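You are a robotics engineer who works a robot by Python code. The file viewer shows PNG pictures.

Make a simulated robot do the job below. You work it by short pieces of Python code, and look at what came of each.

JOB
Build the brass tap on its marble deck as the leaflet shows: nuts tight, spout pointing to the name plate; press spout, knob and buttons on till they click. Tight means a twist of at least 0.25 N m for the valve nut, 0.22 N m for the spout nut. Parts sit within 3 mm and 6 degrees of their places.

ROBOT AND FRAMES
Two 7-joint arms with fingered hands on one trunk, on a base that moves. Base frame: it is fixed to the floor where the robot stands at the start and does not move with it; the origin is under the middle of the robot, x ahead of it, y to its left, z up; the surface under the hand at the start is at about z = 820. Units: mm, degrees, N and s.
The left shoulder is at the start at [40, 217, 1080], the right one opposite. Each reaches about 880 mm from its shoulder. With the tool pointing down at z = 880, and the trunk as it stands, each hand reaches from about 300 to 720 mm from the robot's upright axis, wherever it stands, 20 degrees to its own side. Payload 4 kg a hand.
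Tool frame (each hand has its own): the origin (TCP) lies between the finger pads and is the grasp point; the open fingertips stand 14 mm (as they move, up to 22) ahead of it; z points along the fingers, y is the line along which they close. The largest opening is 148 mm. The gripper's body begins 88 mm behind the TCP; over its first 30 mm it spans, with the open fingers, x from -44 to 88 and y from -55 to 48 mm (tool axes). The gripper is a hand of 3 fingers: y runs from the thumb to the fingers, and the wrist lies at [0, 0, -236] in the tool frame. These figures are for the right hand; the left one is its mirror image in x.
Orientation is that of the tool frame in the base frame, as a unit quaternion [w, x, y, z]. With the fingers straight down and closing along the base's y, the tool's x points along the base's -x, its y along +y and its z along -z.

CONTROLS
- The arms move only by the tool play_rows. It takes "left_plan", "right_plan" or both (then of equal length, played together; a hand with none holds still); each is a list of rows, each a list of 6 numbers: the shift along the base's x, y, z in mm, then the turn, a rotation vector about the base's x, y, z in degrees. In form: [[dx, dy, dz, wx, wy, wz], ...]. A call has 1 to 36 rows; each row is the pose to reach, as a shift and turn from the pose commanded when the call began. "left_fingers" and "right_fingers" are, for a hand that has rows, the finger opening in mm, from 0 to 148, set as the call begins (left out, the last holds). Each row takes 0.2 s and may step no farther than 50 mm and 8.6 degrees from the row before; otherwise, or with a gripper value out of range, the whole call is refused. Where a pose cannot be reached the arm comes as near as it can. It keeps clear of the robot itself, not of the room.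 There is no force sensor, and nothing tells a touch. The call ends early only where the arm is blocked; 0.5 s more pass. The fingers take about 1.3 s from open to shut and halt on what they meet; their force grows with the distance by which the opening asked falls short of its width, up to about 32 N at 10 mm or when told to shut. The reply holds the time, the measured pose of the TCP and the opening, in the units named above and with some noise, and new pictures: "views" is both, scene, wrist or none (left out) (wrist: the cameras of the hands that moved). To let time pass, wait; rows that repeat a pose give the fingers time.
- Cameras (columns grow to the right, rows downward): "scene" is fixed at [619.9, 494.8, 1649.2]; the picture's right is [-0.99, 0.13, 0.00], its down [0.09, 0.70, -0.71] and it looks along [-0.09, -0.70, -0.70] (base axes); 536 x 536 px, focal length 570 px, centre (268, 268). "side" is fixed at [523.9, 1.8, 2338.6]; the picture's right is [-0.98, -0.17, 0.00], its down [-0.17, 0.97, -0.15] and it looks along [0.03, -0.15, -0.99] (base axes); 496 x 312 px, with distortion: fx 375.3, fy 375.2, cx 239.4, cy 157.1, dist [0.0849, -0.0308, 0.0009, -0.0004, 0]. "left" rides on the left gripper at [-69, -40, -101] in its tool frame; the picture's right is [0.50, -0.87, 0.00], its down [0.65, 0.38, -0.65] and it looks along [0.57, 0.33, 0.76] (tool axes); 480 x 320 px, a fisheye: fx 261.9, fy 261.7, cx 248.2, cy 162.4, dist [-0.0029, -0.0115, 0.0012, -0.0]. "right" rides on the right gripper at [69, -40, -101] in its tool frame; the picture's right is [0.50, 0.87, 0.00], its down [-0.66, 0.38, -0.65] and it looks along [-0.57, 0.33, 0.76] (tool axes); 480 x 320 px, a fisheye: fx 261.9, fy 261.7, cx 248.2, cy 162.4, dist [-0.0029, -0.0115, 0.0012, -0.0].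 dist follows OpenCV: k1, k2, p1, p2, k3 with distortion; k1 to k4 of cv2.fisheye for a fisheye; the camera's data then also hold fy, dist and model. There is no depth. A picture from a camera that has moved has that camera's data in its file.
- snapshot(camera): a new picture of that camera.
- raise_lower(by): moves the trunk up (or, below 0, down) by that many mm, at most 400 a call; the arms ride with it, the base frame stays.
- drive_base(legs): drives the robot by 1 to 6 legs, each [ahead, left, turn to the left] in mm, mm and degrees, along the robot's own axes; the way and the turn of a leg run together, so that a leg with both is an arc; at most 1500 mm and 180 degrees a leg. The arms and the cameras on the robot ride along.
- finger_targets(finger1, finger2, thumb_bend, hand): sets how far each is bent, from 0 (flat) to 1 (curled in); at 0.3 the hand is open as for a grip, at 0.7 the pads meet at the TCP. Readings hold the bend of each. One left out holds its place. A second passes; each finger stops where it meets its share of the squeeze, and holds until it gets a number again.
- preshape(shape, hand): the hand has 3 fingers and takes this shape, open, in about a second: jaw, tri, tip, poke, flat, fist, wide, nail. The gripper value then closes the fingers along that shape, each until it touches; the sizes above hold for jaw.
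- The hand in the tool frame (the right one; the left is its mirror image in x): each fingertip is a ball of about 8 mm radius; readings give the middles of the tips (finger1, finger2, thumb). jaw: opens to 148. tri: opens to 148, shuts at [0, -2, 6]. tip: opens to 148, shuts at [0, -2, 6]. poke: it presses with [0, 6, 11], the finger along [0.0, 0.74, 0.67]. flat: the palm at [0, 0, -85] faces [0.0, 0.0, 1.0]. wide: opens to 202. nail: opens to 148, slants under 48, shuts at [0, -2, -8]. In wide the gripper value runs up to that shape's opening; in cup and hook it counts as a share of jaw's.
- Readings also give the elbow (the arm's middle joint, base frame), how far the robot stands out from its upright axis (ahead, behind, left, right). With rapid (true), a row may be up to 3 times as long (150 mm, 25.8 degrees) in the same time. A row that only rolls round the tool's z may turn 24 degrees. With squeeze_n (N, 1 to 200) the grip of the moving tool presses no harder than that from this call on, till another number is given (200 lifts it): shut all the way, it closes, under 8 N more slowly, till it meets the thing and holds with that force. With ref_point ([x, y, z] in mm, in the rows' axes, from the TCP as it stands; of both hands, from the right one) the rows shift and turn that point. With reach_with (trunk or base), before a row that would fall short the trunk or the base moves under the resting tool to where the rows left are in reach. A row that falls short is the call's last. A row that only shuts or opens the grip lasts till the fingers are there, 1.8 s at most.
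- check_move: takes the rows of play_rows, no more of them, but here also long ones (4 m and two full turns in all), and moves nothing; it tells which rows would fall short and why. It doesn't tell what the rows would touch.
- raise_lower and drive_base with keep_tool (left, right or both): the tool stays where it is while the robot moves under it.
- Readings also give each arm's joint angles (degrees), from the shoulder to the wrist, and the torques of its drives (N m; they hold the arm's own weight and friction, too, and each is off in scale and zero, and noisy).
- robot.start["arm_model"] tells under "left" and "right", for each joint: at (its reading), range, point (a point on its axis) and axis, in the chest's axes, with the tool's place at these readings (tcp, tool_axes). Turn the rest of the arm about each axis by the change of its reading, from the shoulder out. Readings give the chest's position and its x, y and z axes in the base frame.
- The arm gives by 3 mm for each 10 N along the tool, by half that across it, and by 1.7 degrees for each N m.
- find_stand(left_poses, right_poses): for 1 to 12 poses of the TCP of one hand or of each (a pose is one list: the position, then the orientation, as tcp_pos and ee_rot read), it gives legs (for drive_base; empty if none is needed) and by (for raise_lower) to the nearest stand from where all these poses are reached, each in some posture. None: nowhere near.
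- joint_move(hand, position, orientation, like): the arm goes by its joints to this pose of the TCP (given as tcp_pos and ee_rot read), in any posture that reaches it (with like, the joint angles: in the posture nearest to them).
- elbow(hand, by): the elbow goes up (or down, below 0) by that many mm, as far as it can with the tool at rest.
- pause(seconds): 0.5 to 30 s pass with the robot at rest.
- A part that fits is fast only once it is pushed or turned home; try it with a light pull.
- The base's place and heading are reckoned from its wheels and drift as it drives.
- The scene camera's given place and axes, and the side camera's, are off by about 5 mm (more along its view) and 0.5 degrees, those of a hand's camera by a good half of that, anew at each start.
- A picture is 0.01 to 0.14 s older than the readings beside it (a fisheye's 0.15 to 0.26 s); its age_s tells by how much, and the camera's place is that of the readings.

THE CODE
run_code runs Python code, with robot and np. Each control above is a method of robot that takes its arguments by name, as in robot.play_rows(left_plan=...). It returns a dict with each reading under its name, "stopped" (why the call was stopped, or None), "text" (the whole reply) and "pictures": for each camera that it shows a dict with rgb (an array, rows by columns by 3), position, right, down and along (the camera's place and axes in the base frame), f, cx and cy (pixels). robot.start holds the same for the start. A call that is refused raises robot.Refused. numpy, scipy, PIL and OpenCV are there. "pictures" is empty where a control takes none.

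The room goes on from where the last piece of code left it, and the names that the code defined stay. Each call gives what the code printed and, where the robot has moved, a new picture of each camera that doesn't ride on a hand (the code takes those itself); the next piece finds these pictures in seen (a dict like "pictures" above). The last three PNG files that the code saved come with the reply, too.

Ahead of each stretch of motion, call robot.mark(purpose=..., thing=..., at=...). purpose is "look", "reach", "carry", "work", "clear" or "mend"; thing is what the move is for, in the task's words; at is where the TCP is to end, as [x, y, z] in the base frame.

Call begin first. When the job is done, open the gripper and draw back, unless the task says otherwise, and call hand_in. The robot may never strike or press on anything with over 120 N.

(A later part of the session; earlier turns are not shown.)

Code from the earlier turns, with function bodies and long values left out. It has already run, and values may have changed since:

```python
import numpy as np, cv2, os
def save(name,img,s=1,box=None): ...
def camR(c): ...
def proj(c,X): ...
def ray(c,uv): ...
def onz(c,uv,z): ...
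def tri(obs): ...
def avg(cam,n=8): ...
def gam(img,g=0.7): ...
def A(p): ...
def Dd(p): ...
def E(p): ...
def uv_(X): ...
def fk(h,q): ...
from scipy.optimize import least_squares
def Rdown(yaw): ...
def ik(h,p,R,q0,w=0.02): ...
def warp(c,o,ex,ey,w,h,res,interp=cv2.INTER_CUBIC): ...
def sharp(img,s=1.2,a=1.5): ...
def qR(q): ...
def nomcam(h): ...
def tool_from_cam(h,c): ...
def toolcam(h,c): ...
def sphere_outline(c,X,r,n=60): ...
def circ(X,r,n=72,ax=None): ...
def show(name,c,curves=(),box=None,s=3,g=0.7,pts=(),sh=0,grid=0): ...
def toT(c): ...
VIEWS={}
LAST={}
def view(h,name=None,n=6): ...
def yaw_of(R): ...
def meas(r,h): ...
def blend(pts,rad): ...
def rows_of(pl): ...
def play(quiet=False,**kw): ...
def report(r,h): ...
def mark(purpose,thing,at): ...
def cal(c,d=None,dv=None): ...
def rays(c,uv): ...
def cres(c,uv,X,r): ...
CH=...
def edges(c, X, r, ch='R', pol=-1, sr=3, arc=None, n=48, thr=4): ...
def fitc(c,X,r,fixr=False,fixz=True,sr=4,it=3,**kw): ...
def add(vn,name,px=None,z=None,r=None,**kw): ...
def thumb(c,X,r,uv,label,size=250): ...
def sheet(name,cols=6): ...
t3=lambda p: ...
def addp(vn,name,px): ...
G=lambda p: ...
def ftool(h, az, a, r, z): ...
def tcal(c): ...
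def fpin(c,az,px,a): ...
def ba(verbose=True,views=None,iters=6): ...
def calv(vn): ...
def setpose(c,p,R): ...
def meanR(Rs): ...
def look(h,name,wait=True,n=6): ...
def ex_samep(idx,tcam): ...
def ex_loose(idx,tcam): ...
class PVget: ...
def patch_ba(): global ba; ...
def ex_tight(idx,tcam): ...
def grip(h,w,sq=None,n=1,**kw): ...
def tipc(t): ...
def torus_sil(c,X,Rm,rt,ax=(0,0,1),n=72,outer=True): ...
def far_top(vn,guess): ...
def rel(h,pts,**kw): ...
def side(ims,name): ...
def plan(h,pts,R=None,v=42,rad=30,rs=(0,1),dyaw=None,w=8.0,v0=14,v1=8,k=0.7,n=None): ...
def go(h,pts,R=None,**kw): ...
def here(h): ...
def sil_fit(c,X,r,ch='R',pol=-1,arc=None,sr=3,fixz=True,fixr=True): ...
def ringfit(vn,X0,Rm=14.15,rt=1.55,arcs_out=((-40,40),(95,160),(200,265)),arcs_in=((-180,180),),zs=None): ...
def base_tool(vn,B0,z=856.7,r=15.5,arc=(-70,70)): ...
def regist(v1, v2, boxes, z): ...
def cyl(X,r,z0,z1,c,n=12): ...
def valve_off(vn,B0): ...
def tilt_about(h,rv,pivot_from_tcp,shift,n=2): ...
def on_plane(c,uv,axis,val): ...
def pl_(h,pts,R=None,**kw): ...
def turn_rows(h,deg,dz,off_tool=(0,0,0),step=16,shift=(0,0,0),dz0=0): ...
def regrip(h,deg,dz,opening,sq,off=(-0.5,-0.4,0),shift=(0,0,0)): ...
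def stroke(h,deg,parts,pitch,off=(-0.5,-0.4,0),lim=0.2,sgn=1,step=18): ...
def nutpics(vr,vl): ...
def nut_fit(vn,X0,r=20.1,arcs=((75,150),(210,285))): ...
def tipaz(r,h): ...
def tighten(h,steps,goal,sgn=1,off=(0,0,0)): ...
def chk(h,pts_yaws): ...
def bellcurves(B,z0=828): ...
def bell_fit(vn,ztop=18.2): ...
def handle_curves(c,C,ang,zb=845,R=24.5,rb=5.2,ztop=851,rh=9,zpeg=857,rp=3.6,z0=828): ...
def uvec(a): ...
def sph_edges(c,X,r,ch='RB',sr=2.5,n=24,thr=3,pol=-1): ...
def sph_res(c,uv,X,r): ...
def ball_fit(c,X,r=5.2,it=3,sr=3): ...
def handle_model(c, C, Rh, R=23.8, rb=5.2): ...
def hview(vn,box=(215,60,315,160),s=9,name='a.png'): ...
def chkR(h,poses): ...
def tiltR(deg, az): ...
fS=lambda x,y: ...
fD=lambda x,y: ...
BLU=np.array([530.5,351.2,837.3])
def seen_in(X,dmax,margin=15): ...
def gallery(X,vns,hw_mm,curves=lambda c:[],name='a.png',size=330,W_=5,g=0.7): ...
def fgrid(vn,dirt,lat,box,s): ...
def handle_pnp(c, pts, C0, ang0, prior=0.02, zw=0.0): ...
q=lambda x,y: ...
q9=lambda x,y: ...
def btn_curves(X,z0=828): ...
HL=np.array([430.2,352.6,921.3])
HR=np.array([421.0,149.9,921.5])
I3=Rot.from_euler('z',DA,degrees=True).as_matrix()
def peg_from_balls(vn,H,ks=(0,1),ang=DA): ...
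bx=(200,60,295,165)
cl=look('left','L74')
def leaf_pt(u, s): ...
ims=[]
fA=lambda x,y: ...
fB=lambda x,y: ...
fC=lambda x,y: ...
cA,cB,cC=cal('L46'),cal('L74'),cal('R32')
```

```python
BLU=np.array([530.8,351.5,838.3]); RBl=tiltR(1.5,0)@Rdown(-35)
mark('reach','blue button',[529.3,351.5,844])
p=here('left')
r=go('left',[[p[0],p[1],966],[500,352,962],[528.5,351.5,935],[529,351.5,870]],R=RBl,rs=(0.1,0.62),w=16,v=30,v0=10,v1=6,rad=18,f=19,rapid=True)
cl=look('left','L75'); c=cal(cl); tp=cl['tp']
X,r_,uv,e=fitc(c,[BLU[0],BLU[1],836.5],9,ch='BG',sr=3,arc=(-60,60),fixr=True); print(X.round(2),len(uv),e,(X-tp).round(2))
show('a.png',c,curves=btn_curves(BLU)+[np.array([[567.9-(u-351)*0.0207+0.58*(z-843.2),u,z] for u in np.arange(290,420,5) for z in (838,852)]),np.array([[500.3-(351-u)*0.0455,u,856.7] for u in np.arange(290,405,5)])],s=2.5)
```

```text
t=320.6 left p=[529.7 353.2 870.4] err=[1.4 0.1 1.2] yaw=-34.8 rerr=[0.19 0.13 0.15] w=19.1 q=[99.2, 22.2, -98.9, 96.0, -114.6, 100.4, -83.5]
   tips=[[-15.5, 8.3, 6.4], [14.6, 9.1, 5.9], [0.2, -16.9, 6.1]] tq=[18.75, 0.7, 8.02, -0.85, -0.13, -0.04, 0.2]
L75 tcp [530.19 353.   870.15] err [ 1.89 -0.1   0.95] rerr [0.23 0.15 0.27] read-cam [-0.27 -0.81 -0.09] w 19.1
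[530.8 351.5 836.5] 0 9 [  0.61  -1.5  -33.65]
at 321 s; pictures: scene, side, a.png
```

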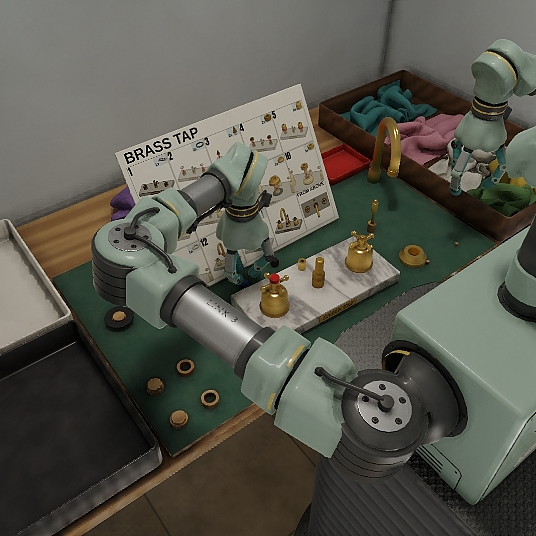

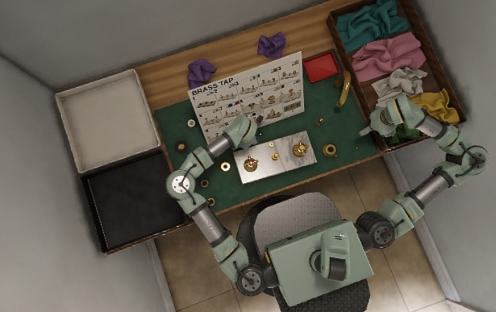

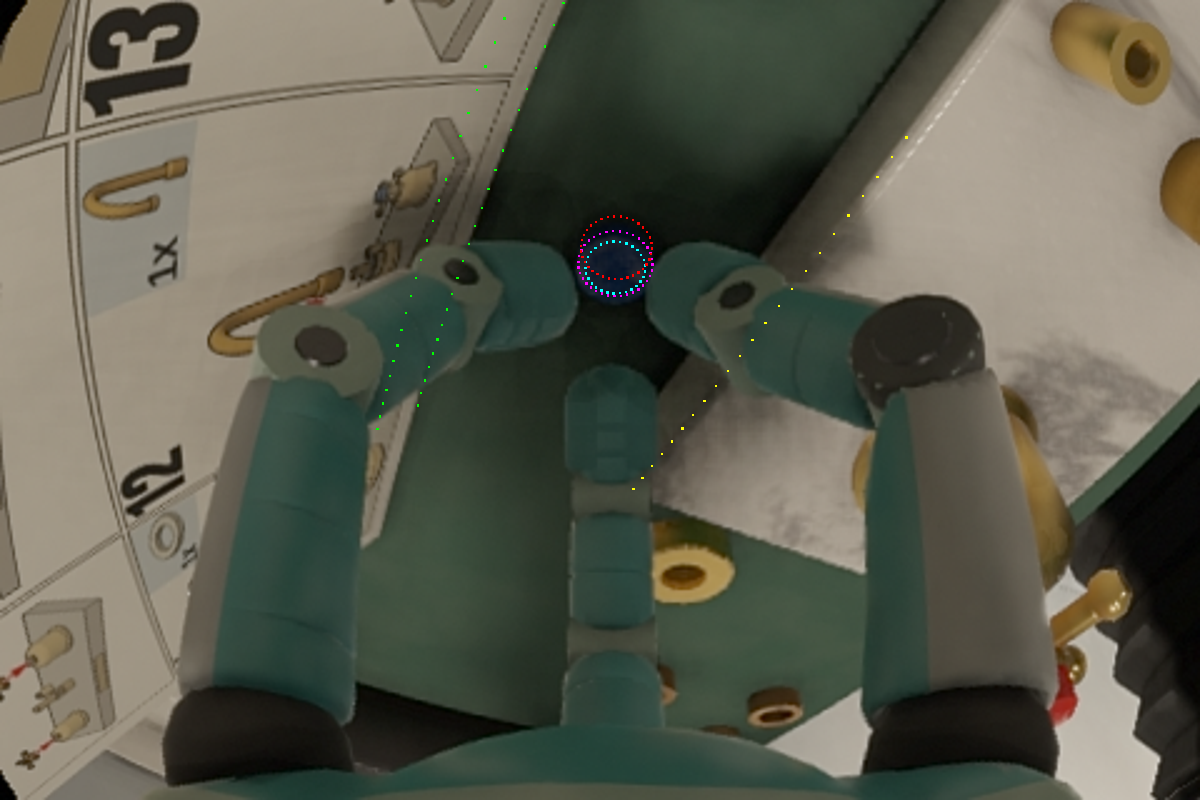

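```python
c=cal('L75'); tp=VIEWS['L75']['tp']
X,r_,uv,e=fitc(c,[BLU[0],BLU[1],836.5],9,ch='BG',sr=4,arc=(90,270),fixr=True,thr=1); print(X.round(2),len(uv),e,(X-tp).round(2))
show('b.png',c,curves=btn_curves(X),box=(205,70,285,150),s=10,sh=0.7,g=0.4)
fD_=lambda x,y:(x/2.5,y/2.5)
for nm,obs in (('junction',[(cA,fA(335,419)),(cB,fB(975,413)),(c,fD_(511,79))]),('corner13',[(cA,fA(393,456)),(cB,fB(1041,437)),(c,fD_(455,60))]),('corner12',[(cA,fA(402,413)),(cB,fB(1034,392)),(c,fD_(449,118))])):
    P,res=tri(obs); print(nm,P.round(1),res,'model',(567.9-(P[1]-351)*0.0207+0.58*(P[2]-843.2)).round(1))
print('deck edge',onz(c,fD_(955,62),856.7).round(1),onz(c,fD_(668,452),856.7).round(1))
```

```text
[530.46 353.33 836.5 ] 22 0.30069115388687445 [  0.27   0.33 -33.65]
junction [569.1 318.1 842.6] [array([-0.28, -0.23]), array([0.35, 0.16]), array([0.1 , 0.16])] model 568.2
corner13 [578.2 314.  857.8] [array([0.1 , 0.01]), array([ 0.32, -0.33]), array([ 1.12, -0.2 ])] model 577.1
corner12 [577.4 325.9 858.9] [array([-1.27,  1.21]), array([-0.7 ,  0.08]), array([-3.99,  0.93])] model 577.5
deck edge [497.8 271.6 856.7] [500.8 383.7 856.7]
at 321 s; pictures: b.png
```

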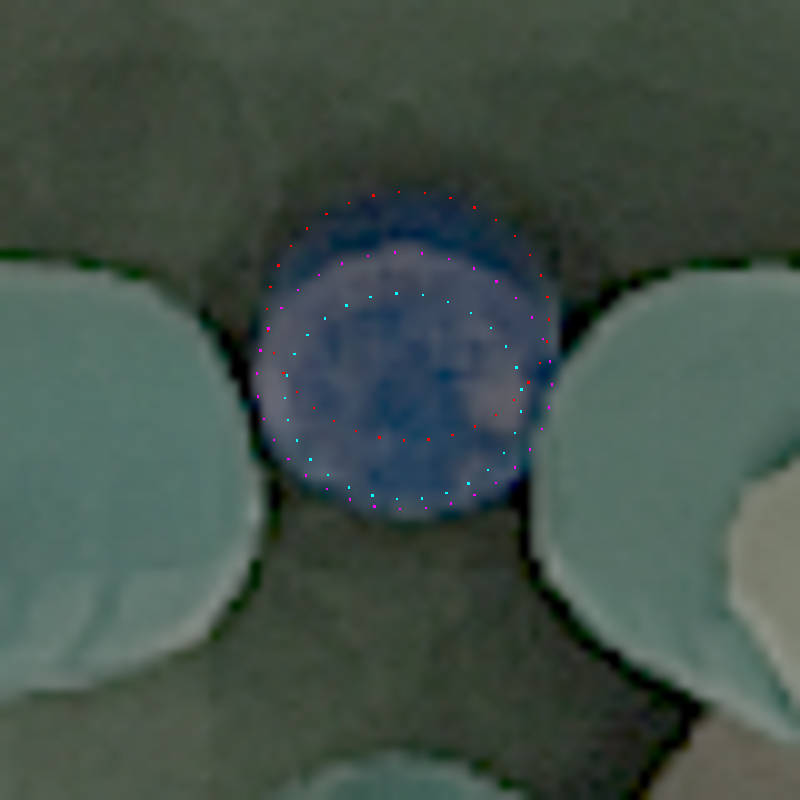

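```python
r=rel('left',[[-1.0,-0.6,-8],[-1.0,-0.6,-26.6]],v=8,v0=8,v1=3,rad=3)
cl=look('left','L76'); c=cal(cl); tp=cl['tp']; print(LAST['r']['left_joint torques'],cl['tips'])
X,r_,uv,e=fitc(c,[530.6,352.4,838],9,ch='BG',sr=4,arc=(90,270),fixr=True,thr=1); print(X.round(2),len(uv),e,(X-tp).round(2))
show('a.png',c,curves=btn_curves([530.6,352.4],829.5),box=(80,50,400,230),s=4.5,g=0.55,sh=0.5)
```

```text
t=322.3 left p=[527.6 352.7 845.1] err=[0.3 0.2 2.5] yaw=-34.8 rerr=[0.19 0.13 0.15] w=19.0 q=[96.5, 22.2, -99.8, 96.6, -116.3, 98.2, -81.7]
   tips=[[-15.5, 8.3, 6.4], [14.6, 9.1, 5.9], [0.2, -16.9, 6.1]] tq=[18.08, -0.5, 7.71, -1.11, -0.19, -0.14, 0.19]
L76 tcp [527.71 353.15 845.19] err [0.41 0.65 2.59] rerr [0.24 0.19 0.16] read-cam [ 0.09 -1.96 -0.15] w 18.5
[18.54, -0.46, 7.73, -1.09, -0.11, -0.09, 0.17] [[-15.5   8.3   6.4]
 [ 14.6   9.1   5.9]
 [  0.2 -16.9   6.1]]
[528.07 353.55 838.  ] 24 0.25412423242941506 [ 0.36  0.41 -7.19]
at 323 s; pictures: scene, side, a.png
```

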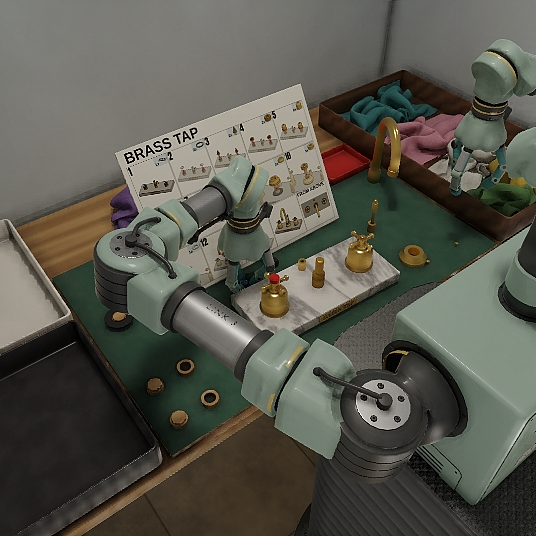

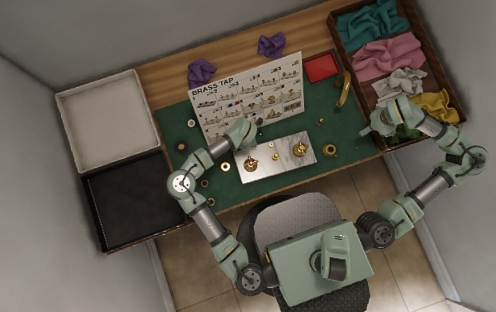

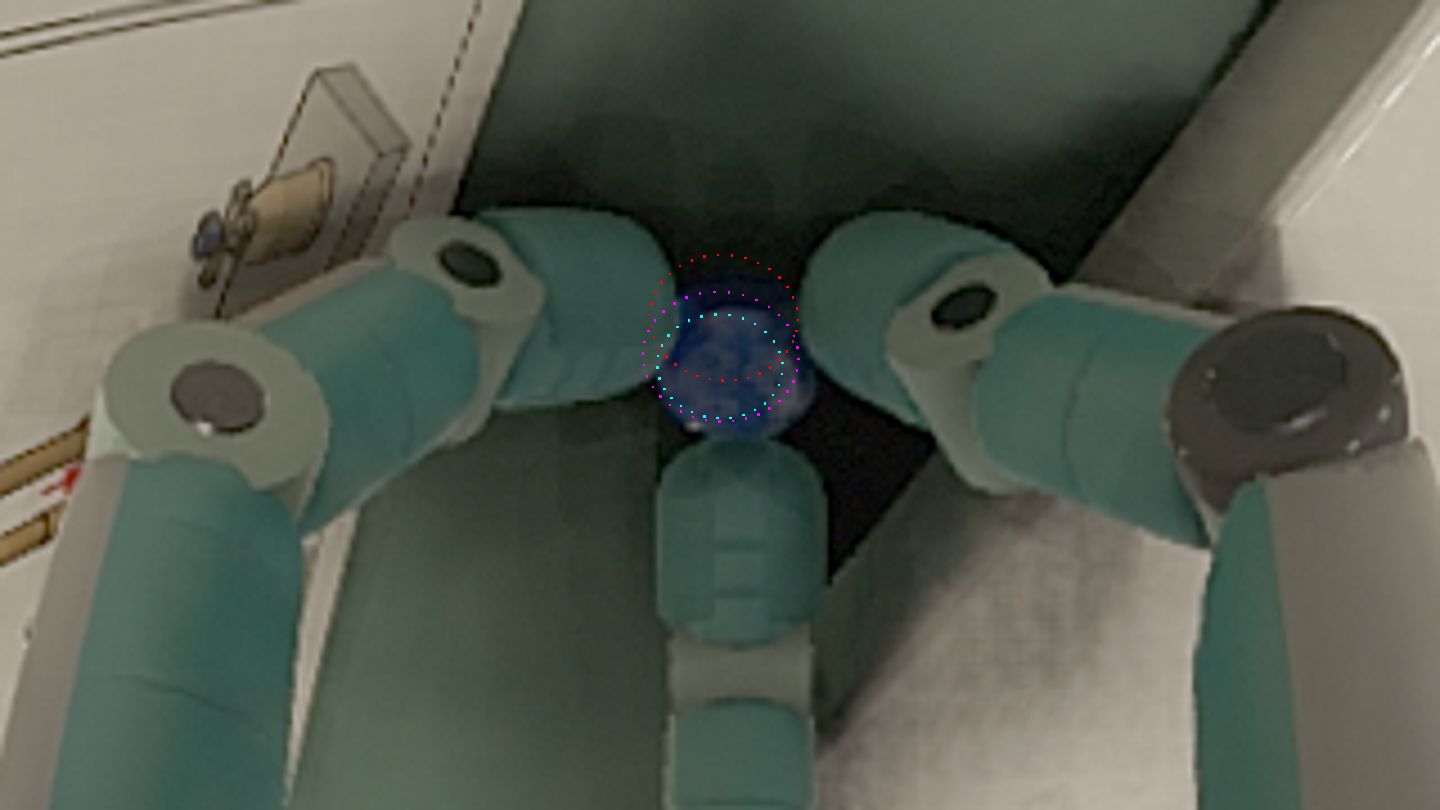

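```python
r=rel('left',[[0.6,-0.2,-1.3]],v=2,v0=2,v1=2)
r=grip('left',0,3.5)
cl=look('left','L77'); c=cal(cl); tp=cl['tp']; print(LAST['r']['left_joint torques'],cl['tips'],tipc(cl['tips']))
bx=(195,80,295,170)
side([show(None,cal(vn),box=bx,s=8,sh=0.7,g=0.45) for vn in ('L66','L77')],'b.png')
```

```text
t=323.7 left p=[527.8 352.3 844.9] err=[-0.1  0.   3.6] yaw=-34.8 rerr=[0.05 0.22 0.14] w=19.2 q=[96.5, 22.1, -99.8, 96.4, -116.2, 98.1, -81.8]
   tips=[[-15.5, 8.3, 6.4], [14.6, 9.1, 5.9], [0.2, -16.9, 6.1]] tq=[17.42, -0.63, 6.97, -1.13, -0.09, -0.15, 0.15]
t=324.6 left p=[528.2 351.1 843.8] err=[ 0.3 -1.2  2.5] yaw=-34.8 rerr=[0.05 0.22 0.14] w=15.3 q=[96.4, 22.1, -99.8, 96.3, -116.2, 98.1, -81.8]
   tips=[[-12.0, 7.1, 6.7], [13.2, 7.3, 6.4], [-0.6, -15.3, 5.7]] tq=[17.05, 0.46, 6.76, -0.82, -0.46, -0.11, 0.19]
L77 tcp [528.54 351.5  844.24] err [ 0.64 -0.8   2.94] rerr [0.08 0.23 0.13] read-cam [-0.16 -1.59 -0.73] w 15.4
[17.56, 0.62, 6.55, -1.26, -0.46, -0.04, 0.18] [[-12.    7.1   6.7]
 [ 13.2   7.3   6.4]
 [ -0.6 -15.3   5.7]] (array([ 0.662, -0.557,  6.267]), np.float64(6.796816834290368))
at 325 s; pictures: scene, side, b.png
```

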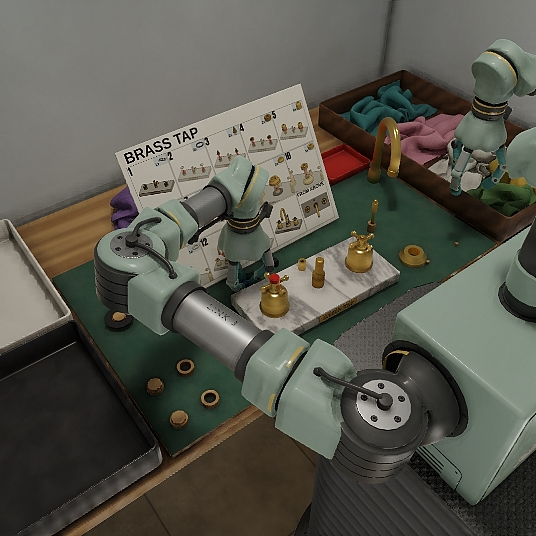

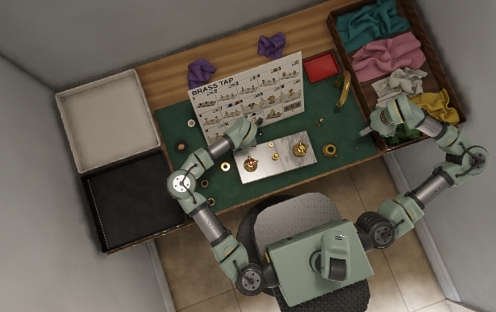

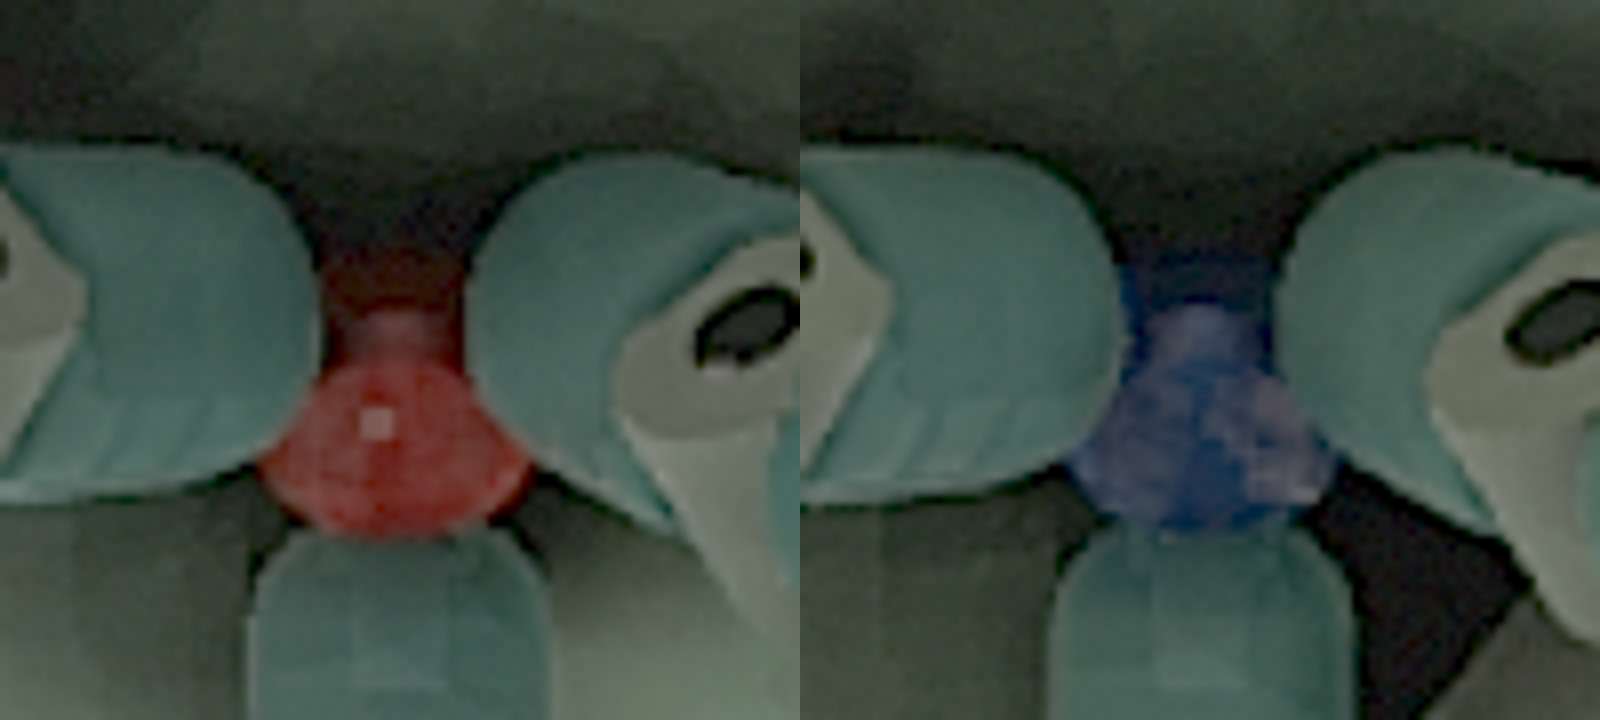

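```python
mark('carry','blue button',[421,150,942])
p=here('left')
r=go('left',[[p[0]+0.8,p[1],862],[p[0]-2,p[1],915],[500,300,975],[HR[0]-0.3,HR[1]-1.0,980],[HR[0]-0.3,HR[1]-1.0,966]],v=40,v0=7,v1=7,rad=25,squeeze_n=2.5)
cl=look('left','L78'); c=cal(cl); tp=cl['tp']; print(cl['tips'],tipc(cl['tips']))
ob=cl['tR']@np.array([0.3,-0.3,11]); ob[2]=0
show('b.png',c,curves=btn_curves(tp+ob,tp[2]-15.9)+handle_model(c,HR,I3)[:3],box=(190,55,300,170),s=9,sh=0.7,g=0.6)
peg_from_balls('L78',HR,ks=(0,1,2,3))
```

```text
t=328.0 left p=[421.4 150.2 964.9] err=[ 1.4 -0.3 -0.3] yaw=-34.8 rerr=[0.19 0.13 0.15] w=15.2 q=[107.6, -5.7, -88.3, 89.5, -109.5, 109.8, -65.4]
   tips=[[-13.1, 7.3, 4.6], [14.0, 8.5, 6.5], [-0.6, -15.3, 5.7]] tq=[16.4, 3.48, 7.58, -1.59, -0.16, -0.04, 0.2]
L78 tcp [421.45 149.85 965.99] err [ 1.45 -0.65  0.79] rerr [0.22 0.17 0.2 ] read-cam [ 0.04  0.04 -1.98] w 15.2
[[-13.1   7.3   4.6]
 [ 14.    8.5   6.5]
 [ -0.6 -15.3   5.7]] (array([0.79 , 0.226, 5.6  ]), np.float64(7.587651733437349))
  ball 0 [ 0.01 -0.09  0.  ] 14 0.09
  ball 1 [0. 0. 0.] 0 9
  ball 2 [0. 0. 0.] 0 9
  ball 3 [-0.08  0.45  0.  ] 11 0.23
at 329 s; pictures: scene, side, b.png
```

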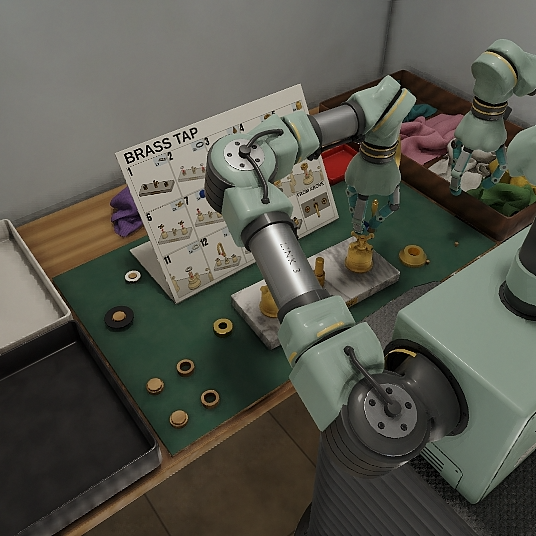

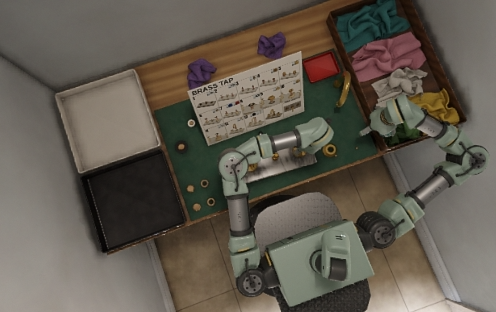

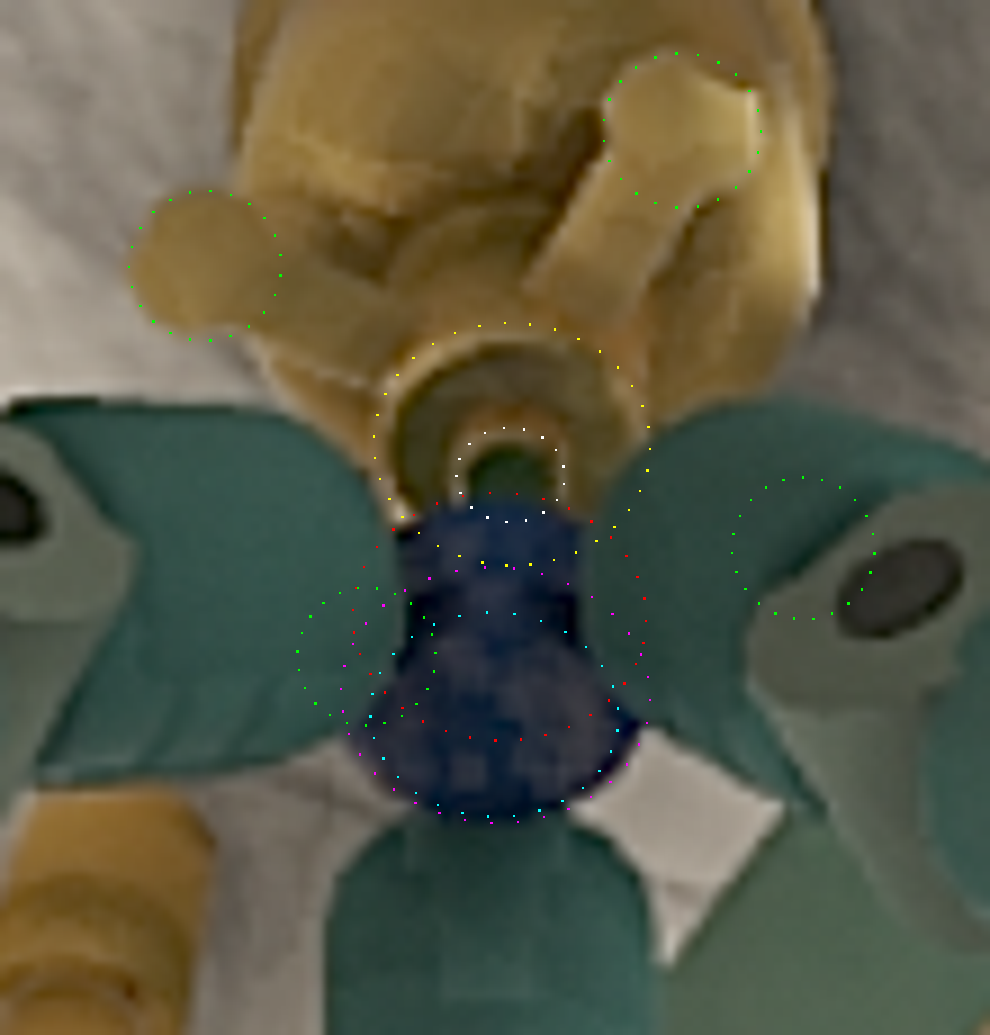

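```python
r=rel('left',[[-0.4,0.1,-16.8]],v=7,v0=7,v1=3)
cl=look('left','L79'); c=cal(cl); tp=cl['tp']
print('button',(tp+ob).round(2))
peg_from_balls('L79',HR,ks=(0,1,2,3))
for vn in ('L78','L79'):
    X2,r_,uv,e=fitc(cal(vn),[421,150,859.7],27.5,ch='RB',sr=4,arc=[(-80,-25),(25,80)],fixr=True,n=96); print(vn,'rim',X2.round(2),len(uv),round(e,2))
show('b.png',c,curves=btn_curves(tp+ob,tp[2]-15.9)+handle_model(c,HR,I3)[:3],box=(190,55,300,170),s=9,sh=0.7,g=0.6)
```

```text
t=329.8 left p=[420.7 149.3 949.2] err=[ 1.1 -1.3  0.8] yaw=-34.8 rerr=[0.19 0.13 0.15] w=15.1 q=[105.9, -5.5, -89.2, 90.8, -110.4, 108.4, -63.8]
   tips=[[-12.5, 8.4, 6.2], [14.0, 8.5, 6.5], [-0.6, -15.3, 5.7]] tq=[16.49, 3.13, 7.75, -1.55, -0.13, -0.02, 0.21]
L79 tcp [420.94 149.7  949.08] err [ 1.34 -0.9   0.68] rerr [0.18 0.18 0.29] read-cam [-0.4  -1.28  0.21] w 15.1
button [420.78 149.67 949.08]
  ball 0 [-0.02 -1.66  0.  ] 9 0.09
  ball 1 [ 0.31 -1.53  0.  ] 11 0.14
  ball 2 [ 0.47 -1.52  0.  ] 9 0.07
  ball 3 [ 0.5  -0.74  0.  ] 8 0.24
L78 rim [421.33 148.99 859.7 ] 30 0.17
L79 rim [421.33 147.59 859.7 ] 30 0.19
at 330 s; pictures: scene, side, b.png
```

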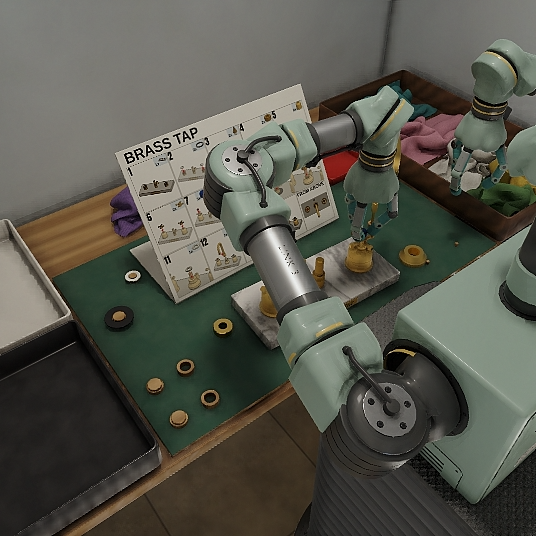

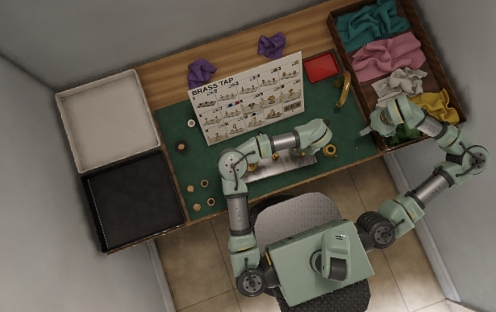

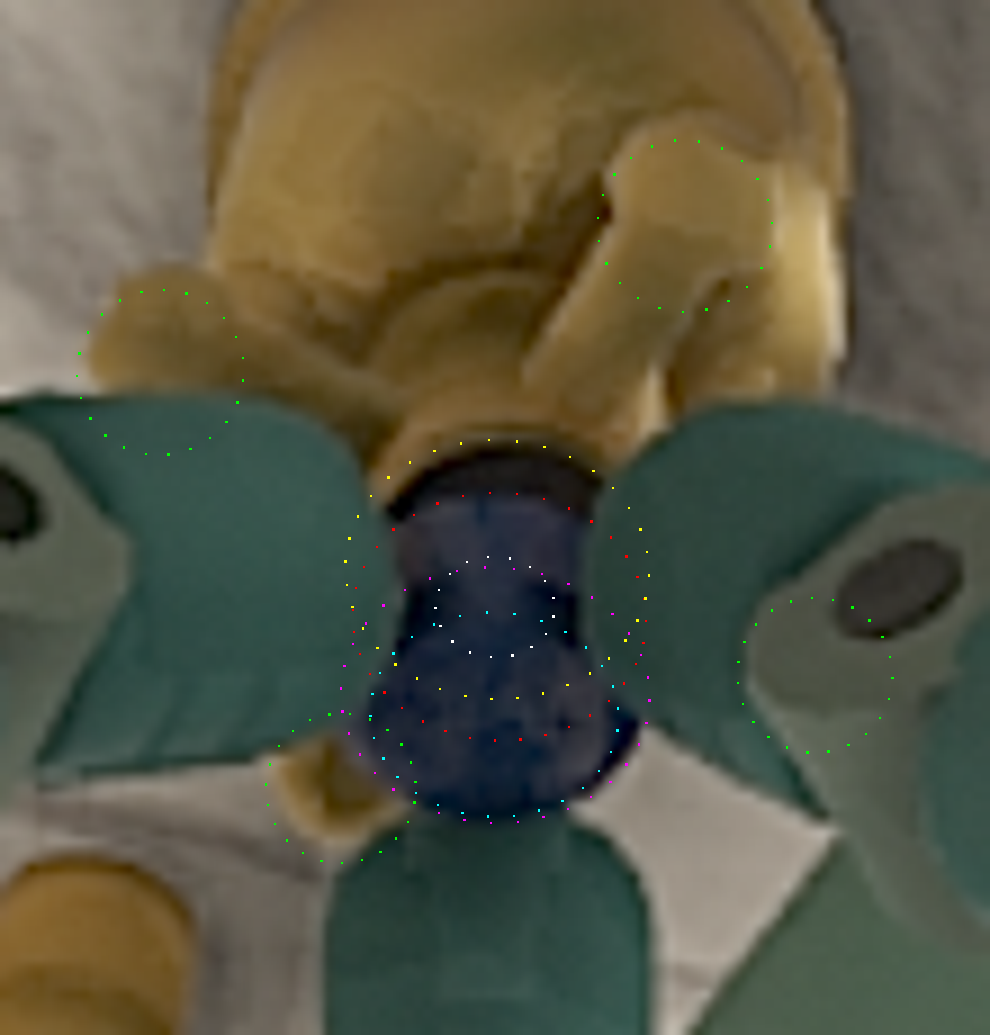

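```python
mark('work','blue button',[421,149,940])
r=rel('left',[[0.3,-1.0,-0.7],[0.3,-1.0,-6.6]],v=1.8,v0=1.8,v1=1.8,rad=0.3)
cl=look('left','L80'); c=cal(cl); tp=cl['tp']; print(LAST['r']['left_joint torques'],cl['tips'])
print('button',(tp+ob).round(2)); peg_from_balls('L80',HR,ks=(0,1,2,3))
bx=(200,60,295,165)
side([show(None,cal(vn),box=bx,s=8,sh=0.7,g=0.6) for vn in ('L71','L80')],'b.png')
```

```text
t=331.5 left p=[420.  147.3 943.5] err=[ 0.1 -2.3  1.7] yaw=-34.8 rerr=[0.19 0.13 0.15] w=15.2 q=[105.3, -5.8, -89.6, 90.8, -110.8, 107.8, -63.3]
   tips=[[-12.5, 7.0, 6.3], [14.0, 8.5, 6.5], [-0.6, -15.3, 5.7]] tq=[16.34, 2.53, 7.8, -1.81, -0.19, -0.12, 0.17]
L80 tcp [420.66 149.2  943.15] err [ 0.76 -0.4   1.35] rerr [0.21 0.18 0.25] read-cam [-1.11 -4.18  0.41] w 15.2
[16.74, 2.15, 7.85, -2.0, -0.14, -0.06, 0.15] [[-12.5   7.    6.3]
 [ 14.    8.5   6.5]
 [ -0.6 -15.3   5.7]]
button [420.5  149.16 943.15]
  ball 0 [0. 0. 0.] 0 9
  ball 1 [ 0.11 -0.22  0.  ] 16 0.09
  ball 2 [0. 0. 0.] 0 9
  ball 3 [ 0.17 -0.46  0.  ] 9 0.26
at 332 s; pictures: scene, side, b.png
```

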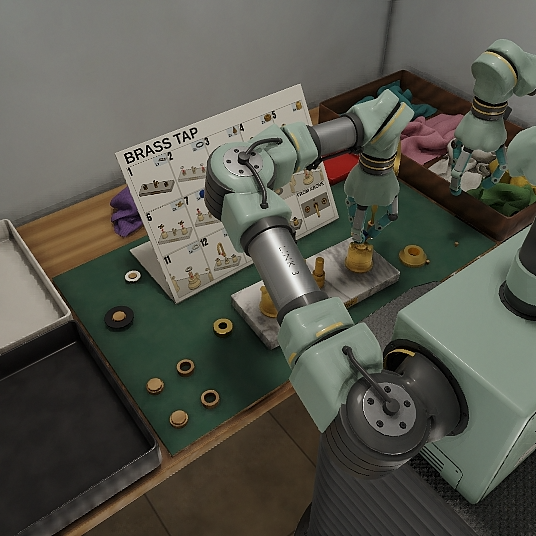

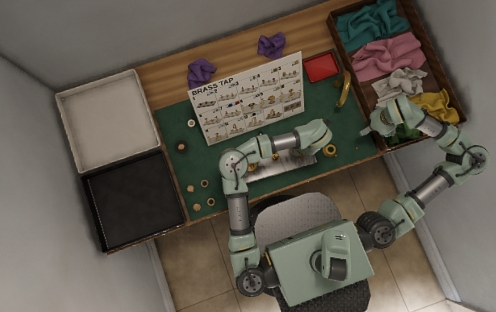

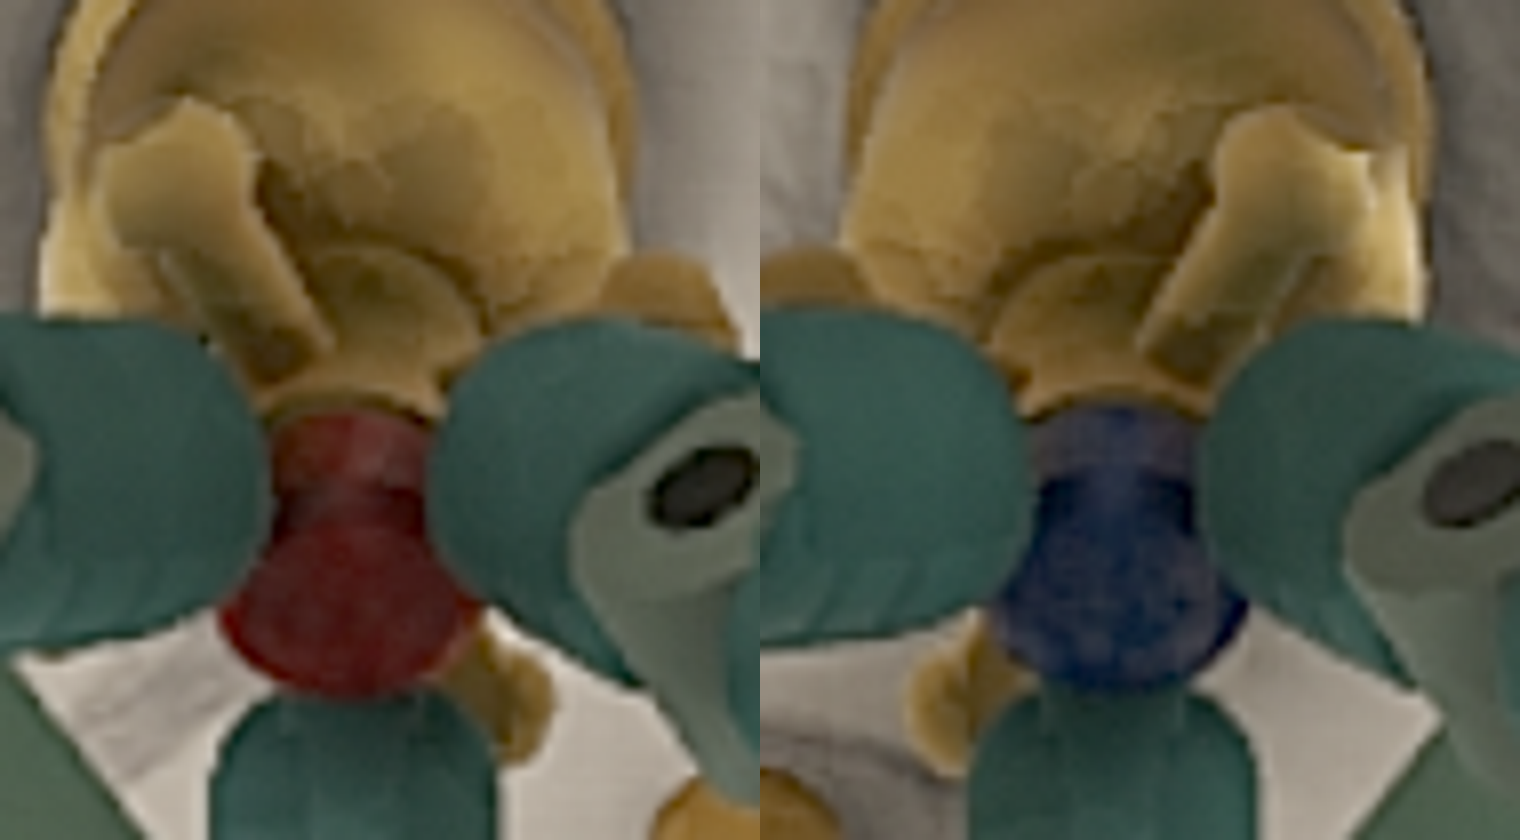

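```python
r=grip('left',0,11,quiet=True)
r=rel('left',[[0.2,0.2,-10]],v=2.5,v0=2.5,v1=2)
cl=look('left','L81'); print(LAST['r']['left_joint torques'],cl['tips'])
r=rel('left',[[0,0,13]],v=4,v0=5,v1=2,squeeze_n=6)
cl=look('left','L82'); print(LAST['r']['left_joint torques'],cl['tips'])
peg_from_balls('L81',HR,ks=(0,1,3)); peg_from_balls('L82',HR,ks=(0,1,3))
side([show(None,cal(vn),box=bx,s=8,sh=0.7,g=0.6) for vn in ('L81','L82')],'b.png')
```

```text
t=334.2 left p=[420.2 148.2 938.6] err=[ 0.1 -1.6  6.8] yaw=-34.7 rerr=[-0.01 -0.03  0.31] w=14.2 q=[104.8, -5.7, -89.9, 91.0, -111.1, 107.3, -63.0]
   tips=[[-11.7, 6.6, 5.7], [12.0, 7.5, 4.5], [0.4, -12.3, 4.9]] tq=[10.76, 0.57, 3.33, -1.09, -0.35, -0.41, 0.25]
L81 tcp [419.96 148.83 939.94] err [-0.14 -0.97  8.14] rerr [0.12 0.07 0.29] read-cam [ 0.37 -2.01 -2.4 ] w 14.2
[11.03, -0.01, 3.42, -1.18, -0.31, -0.44, 0.19] [[-11.7   6.6   5.7]
 [ 12.    7.5   4.5]
 [  0.4 -12.3   4.9]]
t=336.2 left p=[419.  149.4 945.5] err=[-1.1 -0.4  0.7] yaw=-34.7 rerr=[0.18 0.13 0.31] w=11.7 q=[105.7, -5.7, -89.6, 90.8, -110.4, 107.8, -63.5]
   tips=[[-8.4, 5.9, 5.0], [10.5, 4.9, 4.0], [0.6, -10.2, 3.8]] tq=[16.41, 1.95, 7.32, -2.12, -0.12, -0.12, 0.13]
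L82 tcp [420.24 149.52 946.51] err [ 0.14 -0.28  1.71] rerr [0.23 0.16 0.3 ] read-cam [-2.14 -1.04 -1.51] w 11.6
[16.09, 2.04, 7.13, -1.69, -0.19, -0.21, 0.17] [[ -9.1   5.5   3.6]
 [  9.6   5.2   4.9]
 [  0.6 -10.2   3.8]]
  ball 0 [0. 0. 0.] 0 9
  ball 1 [-0.64 -1.05  0.  ] 12 0.1
  ball 3 [-0.6  -1.11  0.  ] 8 0.18
  ball 0 [-0.58 -0.13  0.  ] 11 0.12
  ball 1 [-1.58 -0.6   0.  ] 0 9
  ball 3 [ 0.79 -0.84  0.  ] 9 0.22
at 337 s; pictures: scene, side, b.png
```

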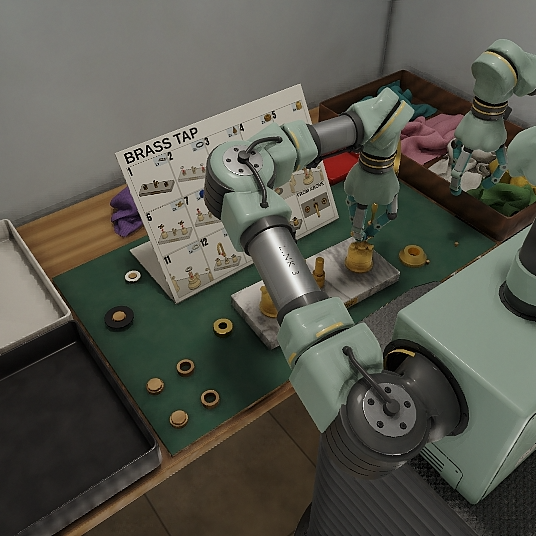

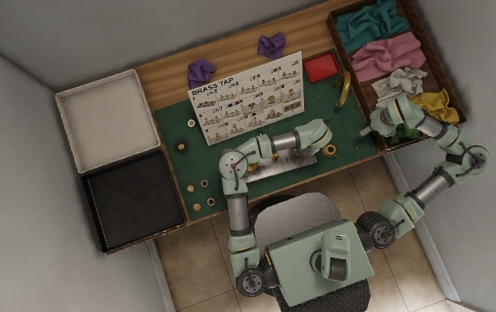

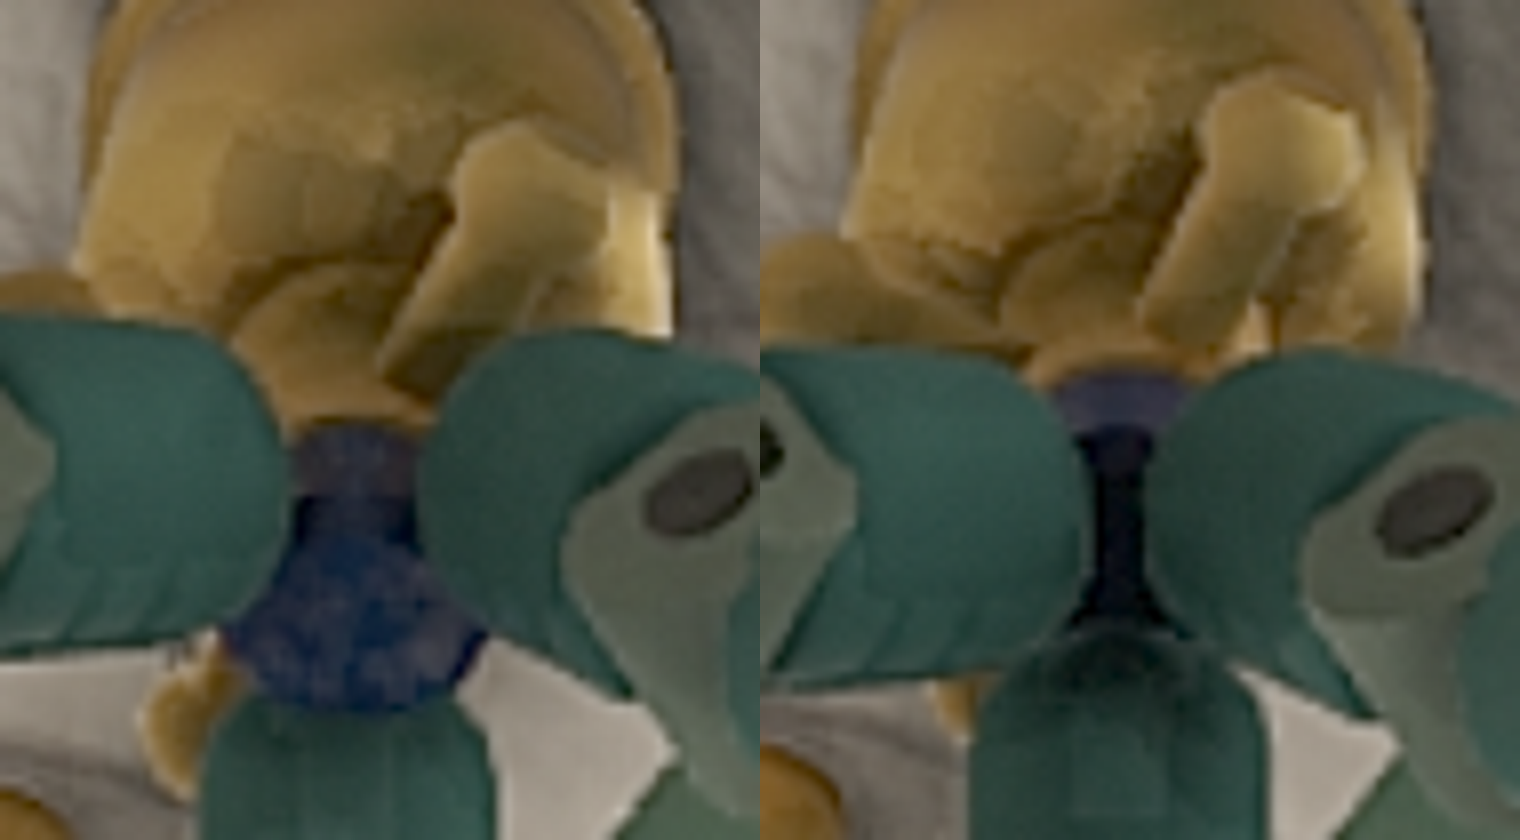

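```python
BW=np.array([594.5,591.3,838])
print(seen_in(BW,330,25))
gallery(BW,['L64','L65','L47','L48','L10','L41','L1','S12'],45,lambda c:[circ([*BW[:2],842.5],12,30),circ([*BW[:2],838],28,48),circ([*BW[:2],828.5],28,48)],'a.png',size=440,W_=4,g=0.5)
```

```text
[(122, 'L65', 26), (122, 'L66', 26), (138, 'L67', 23), (140, 'L64', 21), (152, 'L48', 41), (152, 'L49', 41), (323, 'L1', 15), (330, 'L76', 70)]
at 337 s; pictures: a.png
```

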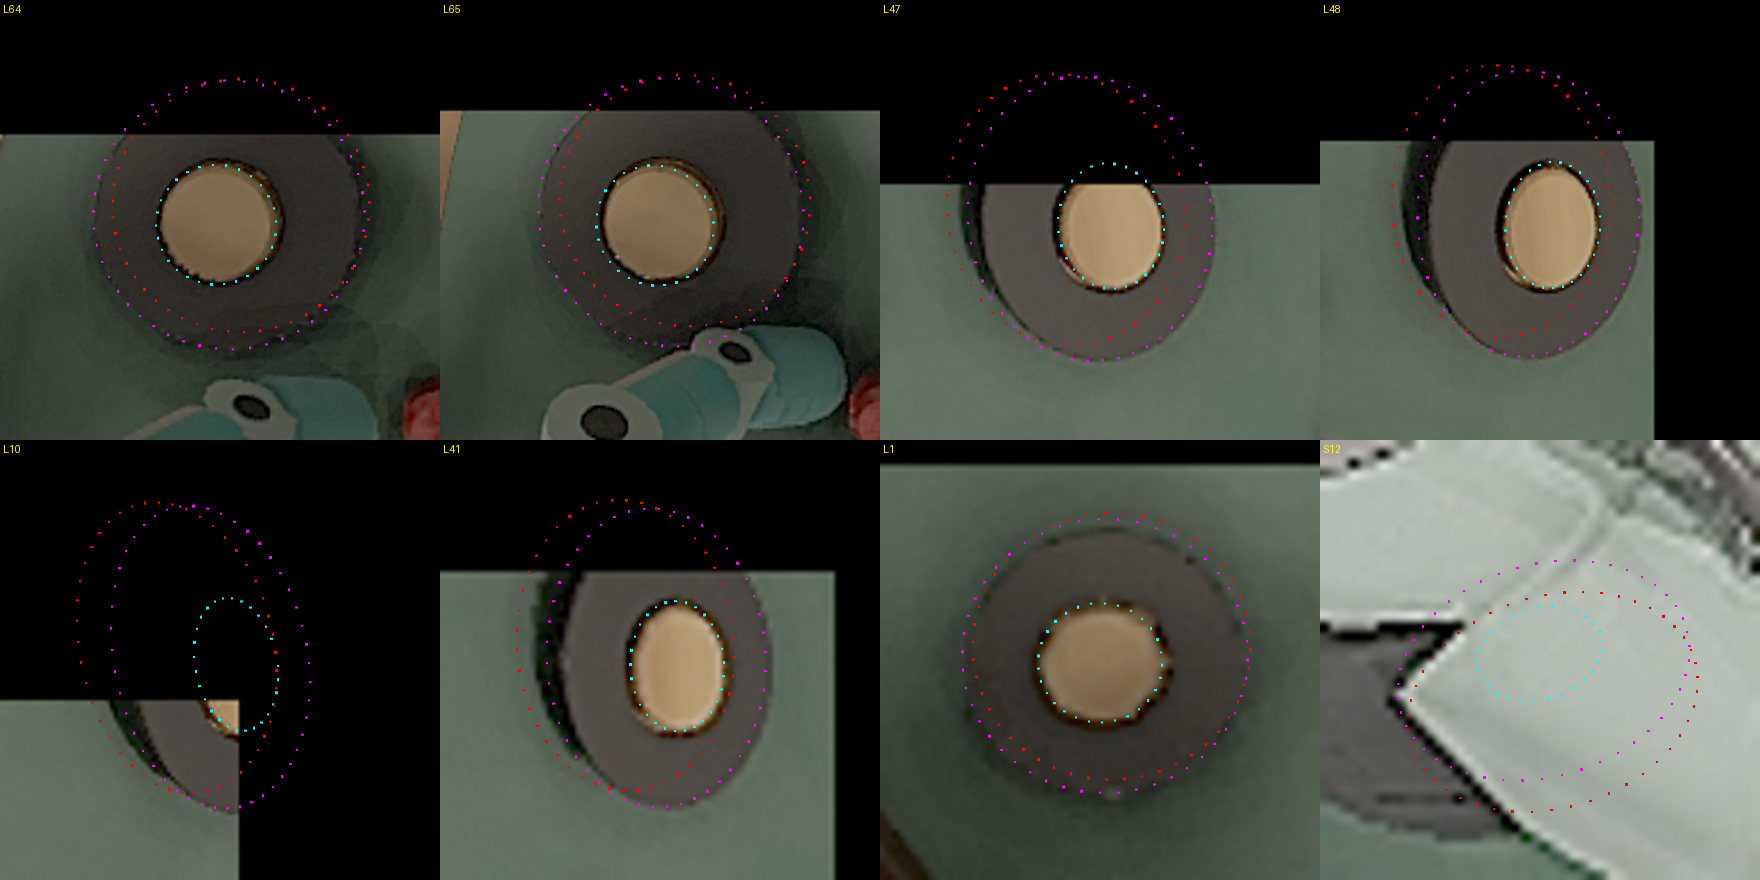

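```python
def multi_circle(specs,X,r,sr=3,it=3,fix=None):
    X=np.array(X,float)
    for k in range(it):
        obs=[(cal(vn),edges(cal(vn),X,r,sr=sr if k==0 else 2,n=96,**kw)) for vn,kw in specs]
        def f(p):
            out=[cres(c,uv,p[:3],p[3]) for c,uv in obs if len(uv)]
            if fix is not None: out.append(5*(p[[0,1,3]]-fix))
            return np.concatenate(out)
        s=least_squares(f,np.r_[X,r],loss='soft_l1',f_scale=0.3); X=s.x[:3]; r=s.x[3]
    print(X.round(2),round(r,2),[len(uv) for c,uv in obs],np.median(np.abs(s.fun)).round(2)); return X,r
CH['RmG']=[1,-1,0]; CH['Y']=[1/3,1/3,1/3]
sp=[(vn,dict(ch='RmG',pol=-1,thr=0.7)) for vn in ('L48','L47','L41','L64','L65','L1')]
Xw,rw=multi_circle(sp,[594.5,591.3,840],27)
sp=[(vn,dict(ch='Y',pol=1,thr=2,arc=(-55,55))) for vn in ('L48','L47','L41','S8')]
Xb,rb=multi_circle(sp,[Xw[0],Xw[1],833],rw,fix=np.array([Xw[0],Xw[1],rw]))
gallery(BW,['L48','L47','L41','S8'],40,lambda c:[circ(Xw,rw,48),circ(Xb,rb,48),circ(Xw,13,30)],'a.png',size=470,W_=4,g=0.5)
```

```text
[594.58 590.71 840.05] 26.98 [63, 56, 65, 54, 45, 96] 0.41
[594.96 591.7  829.67] 26.92 [16, 12, 16, 29] 0.47
at 337 s; pictures: a.png
```

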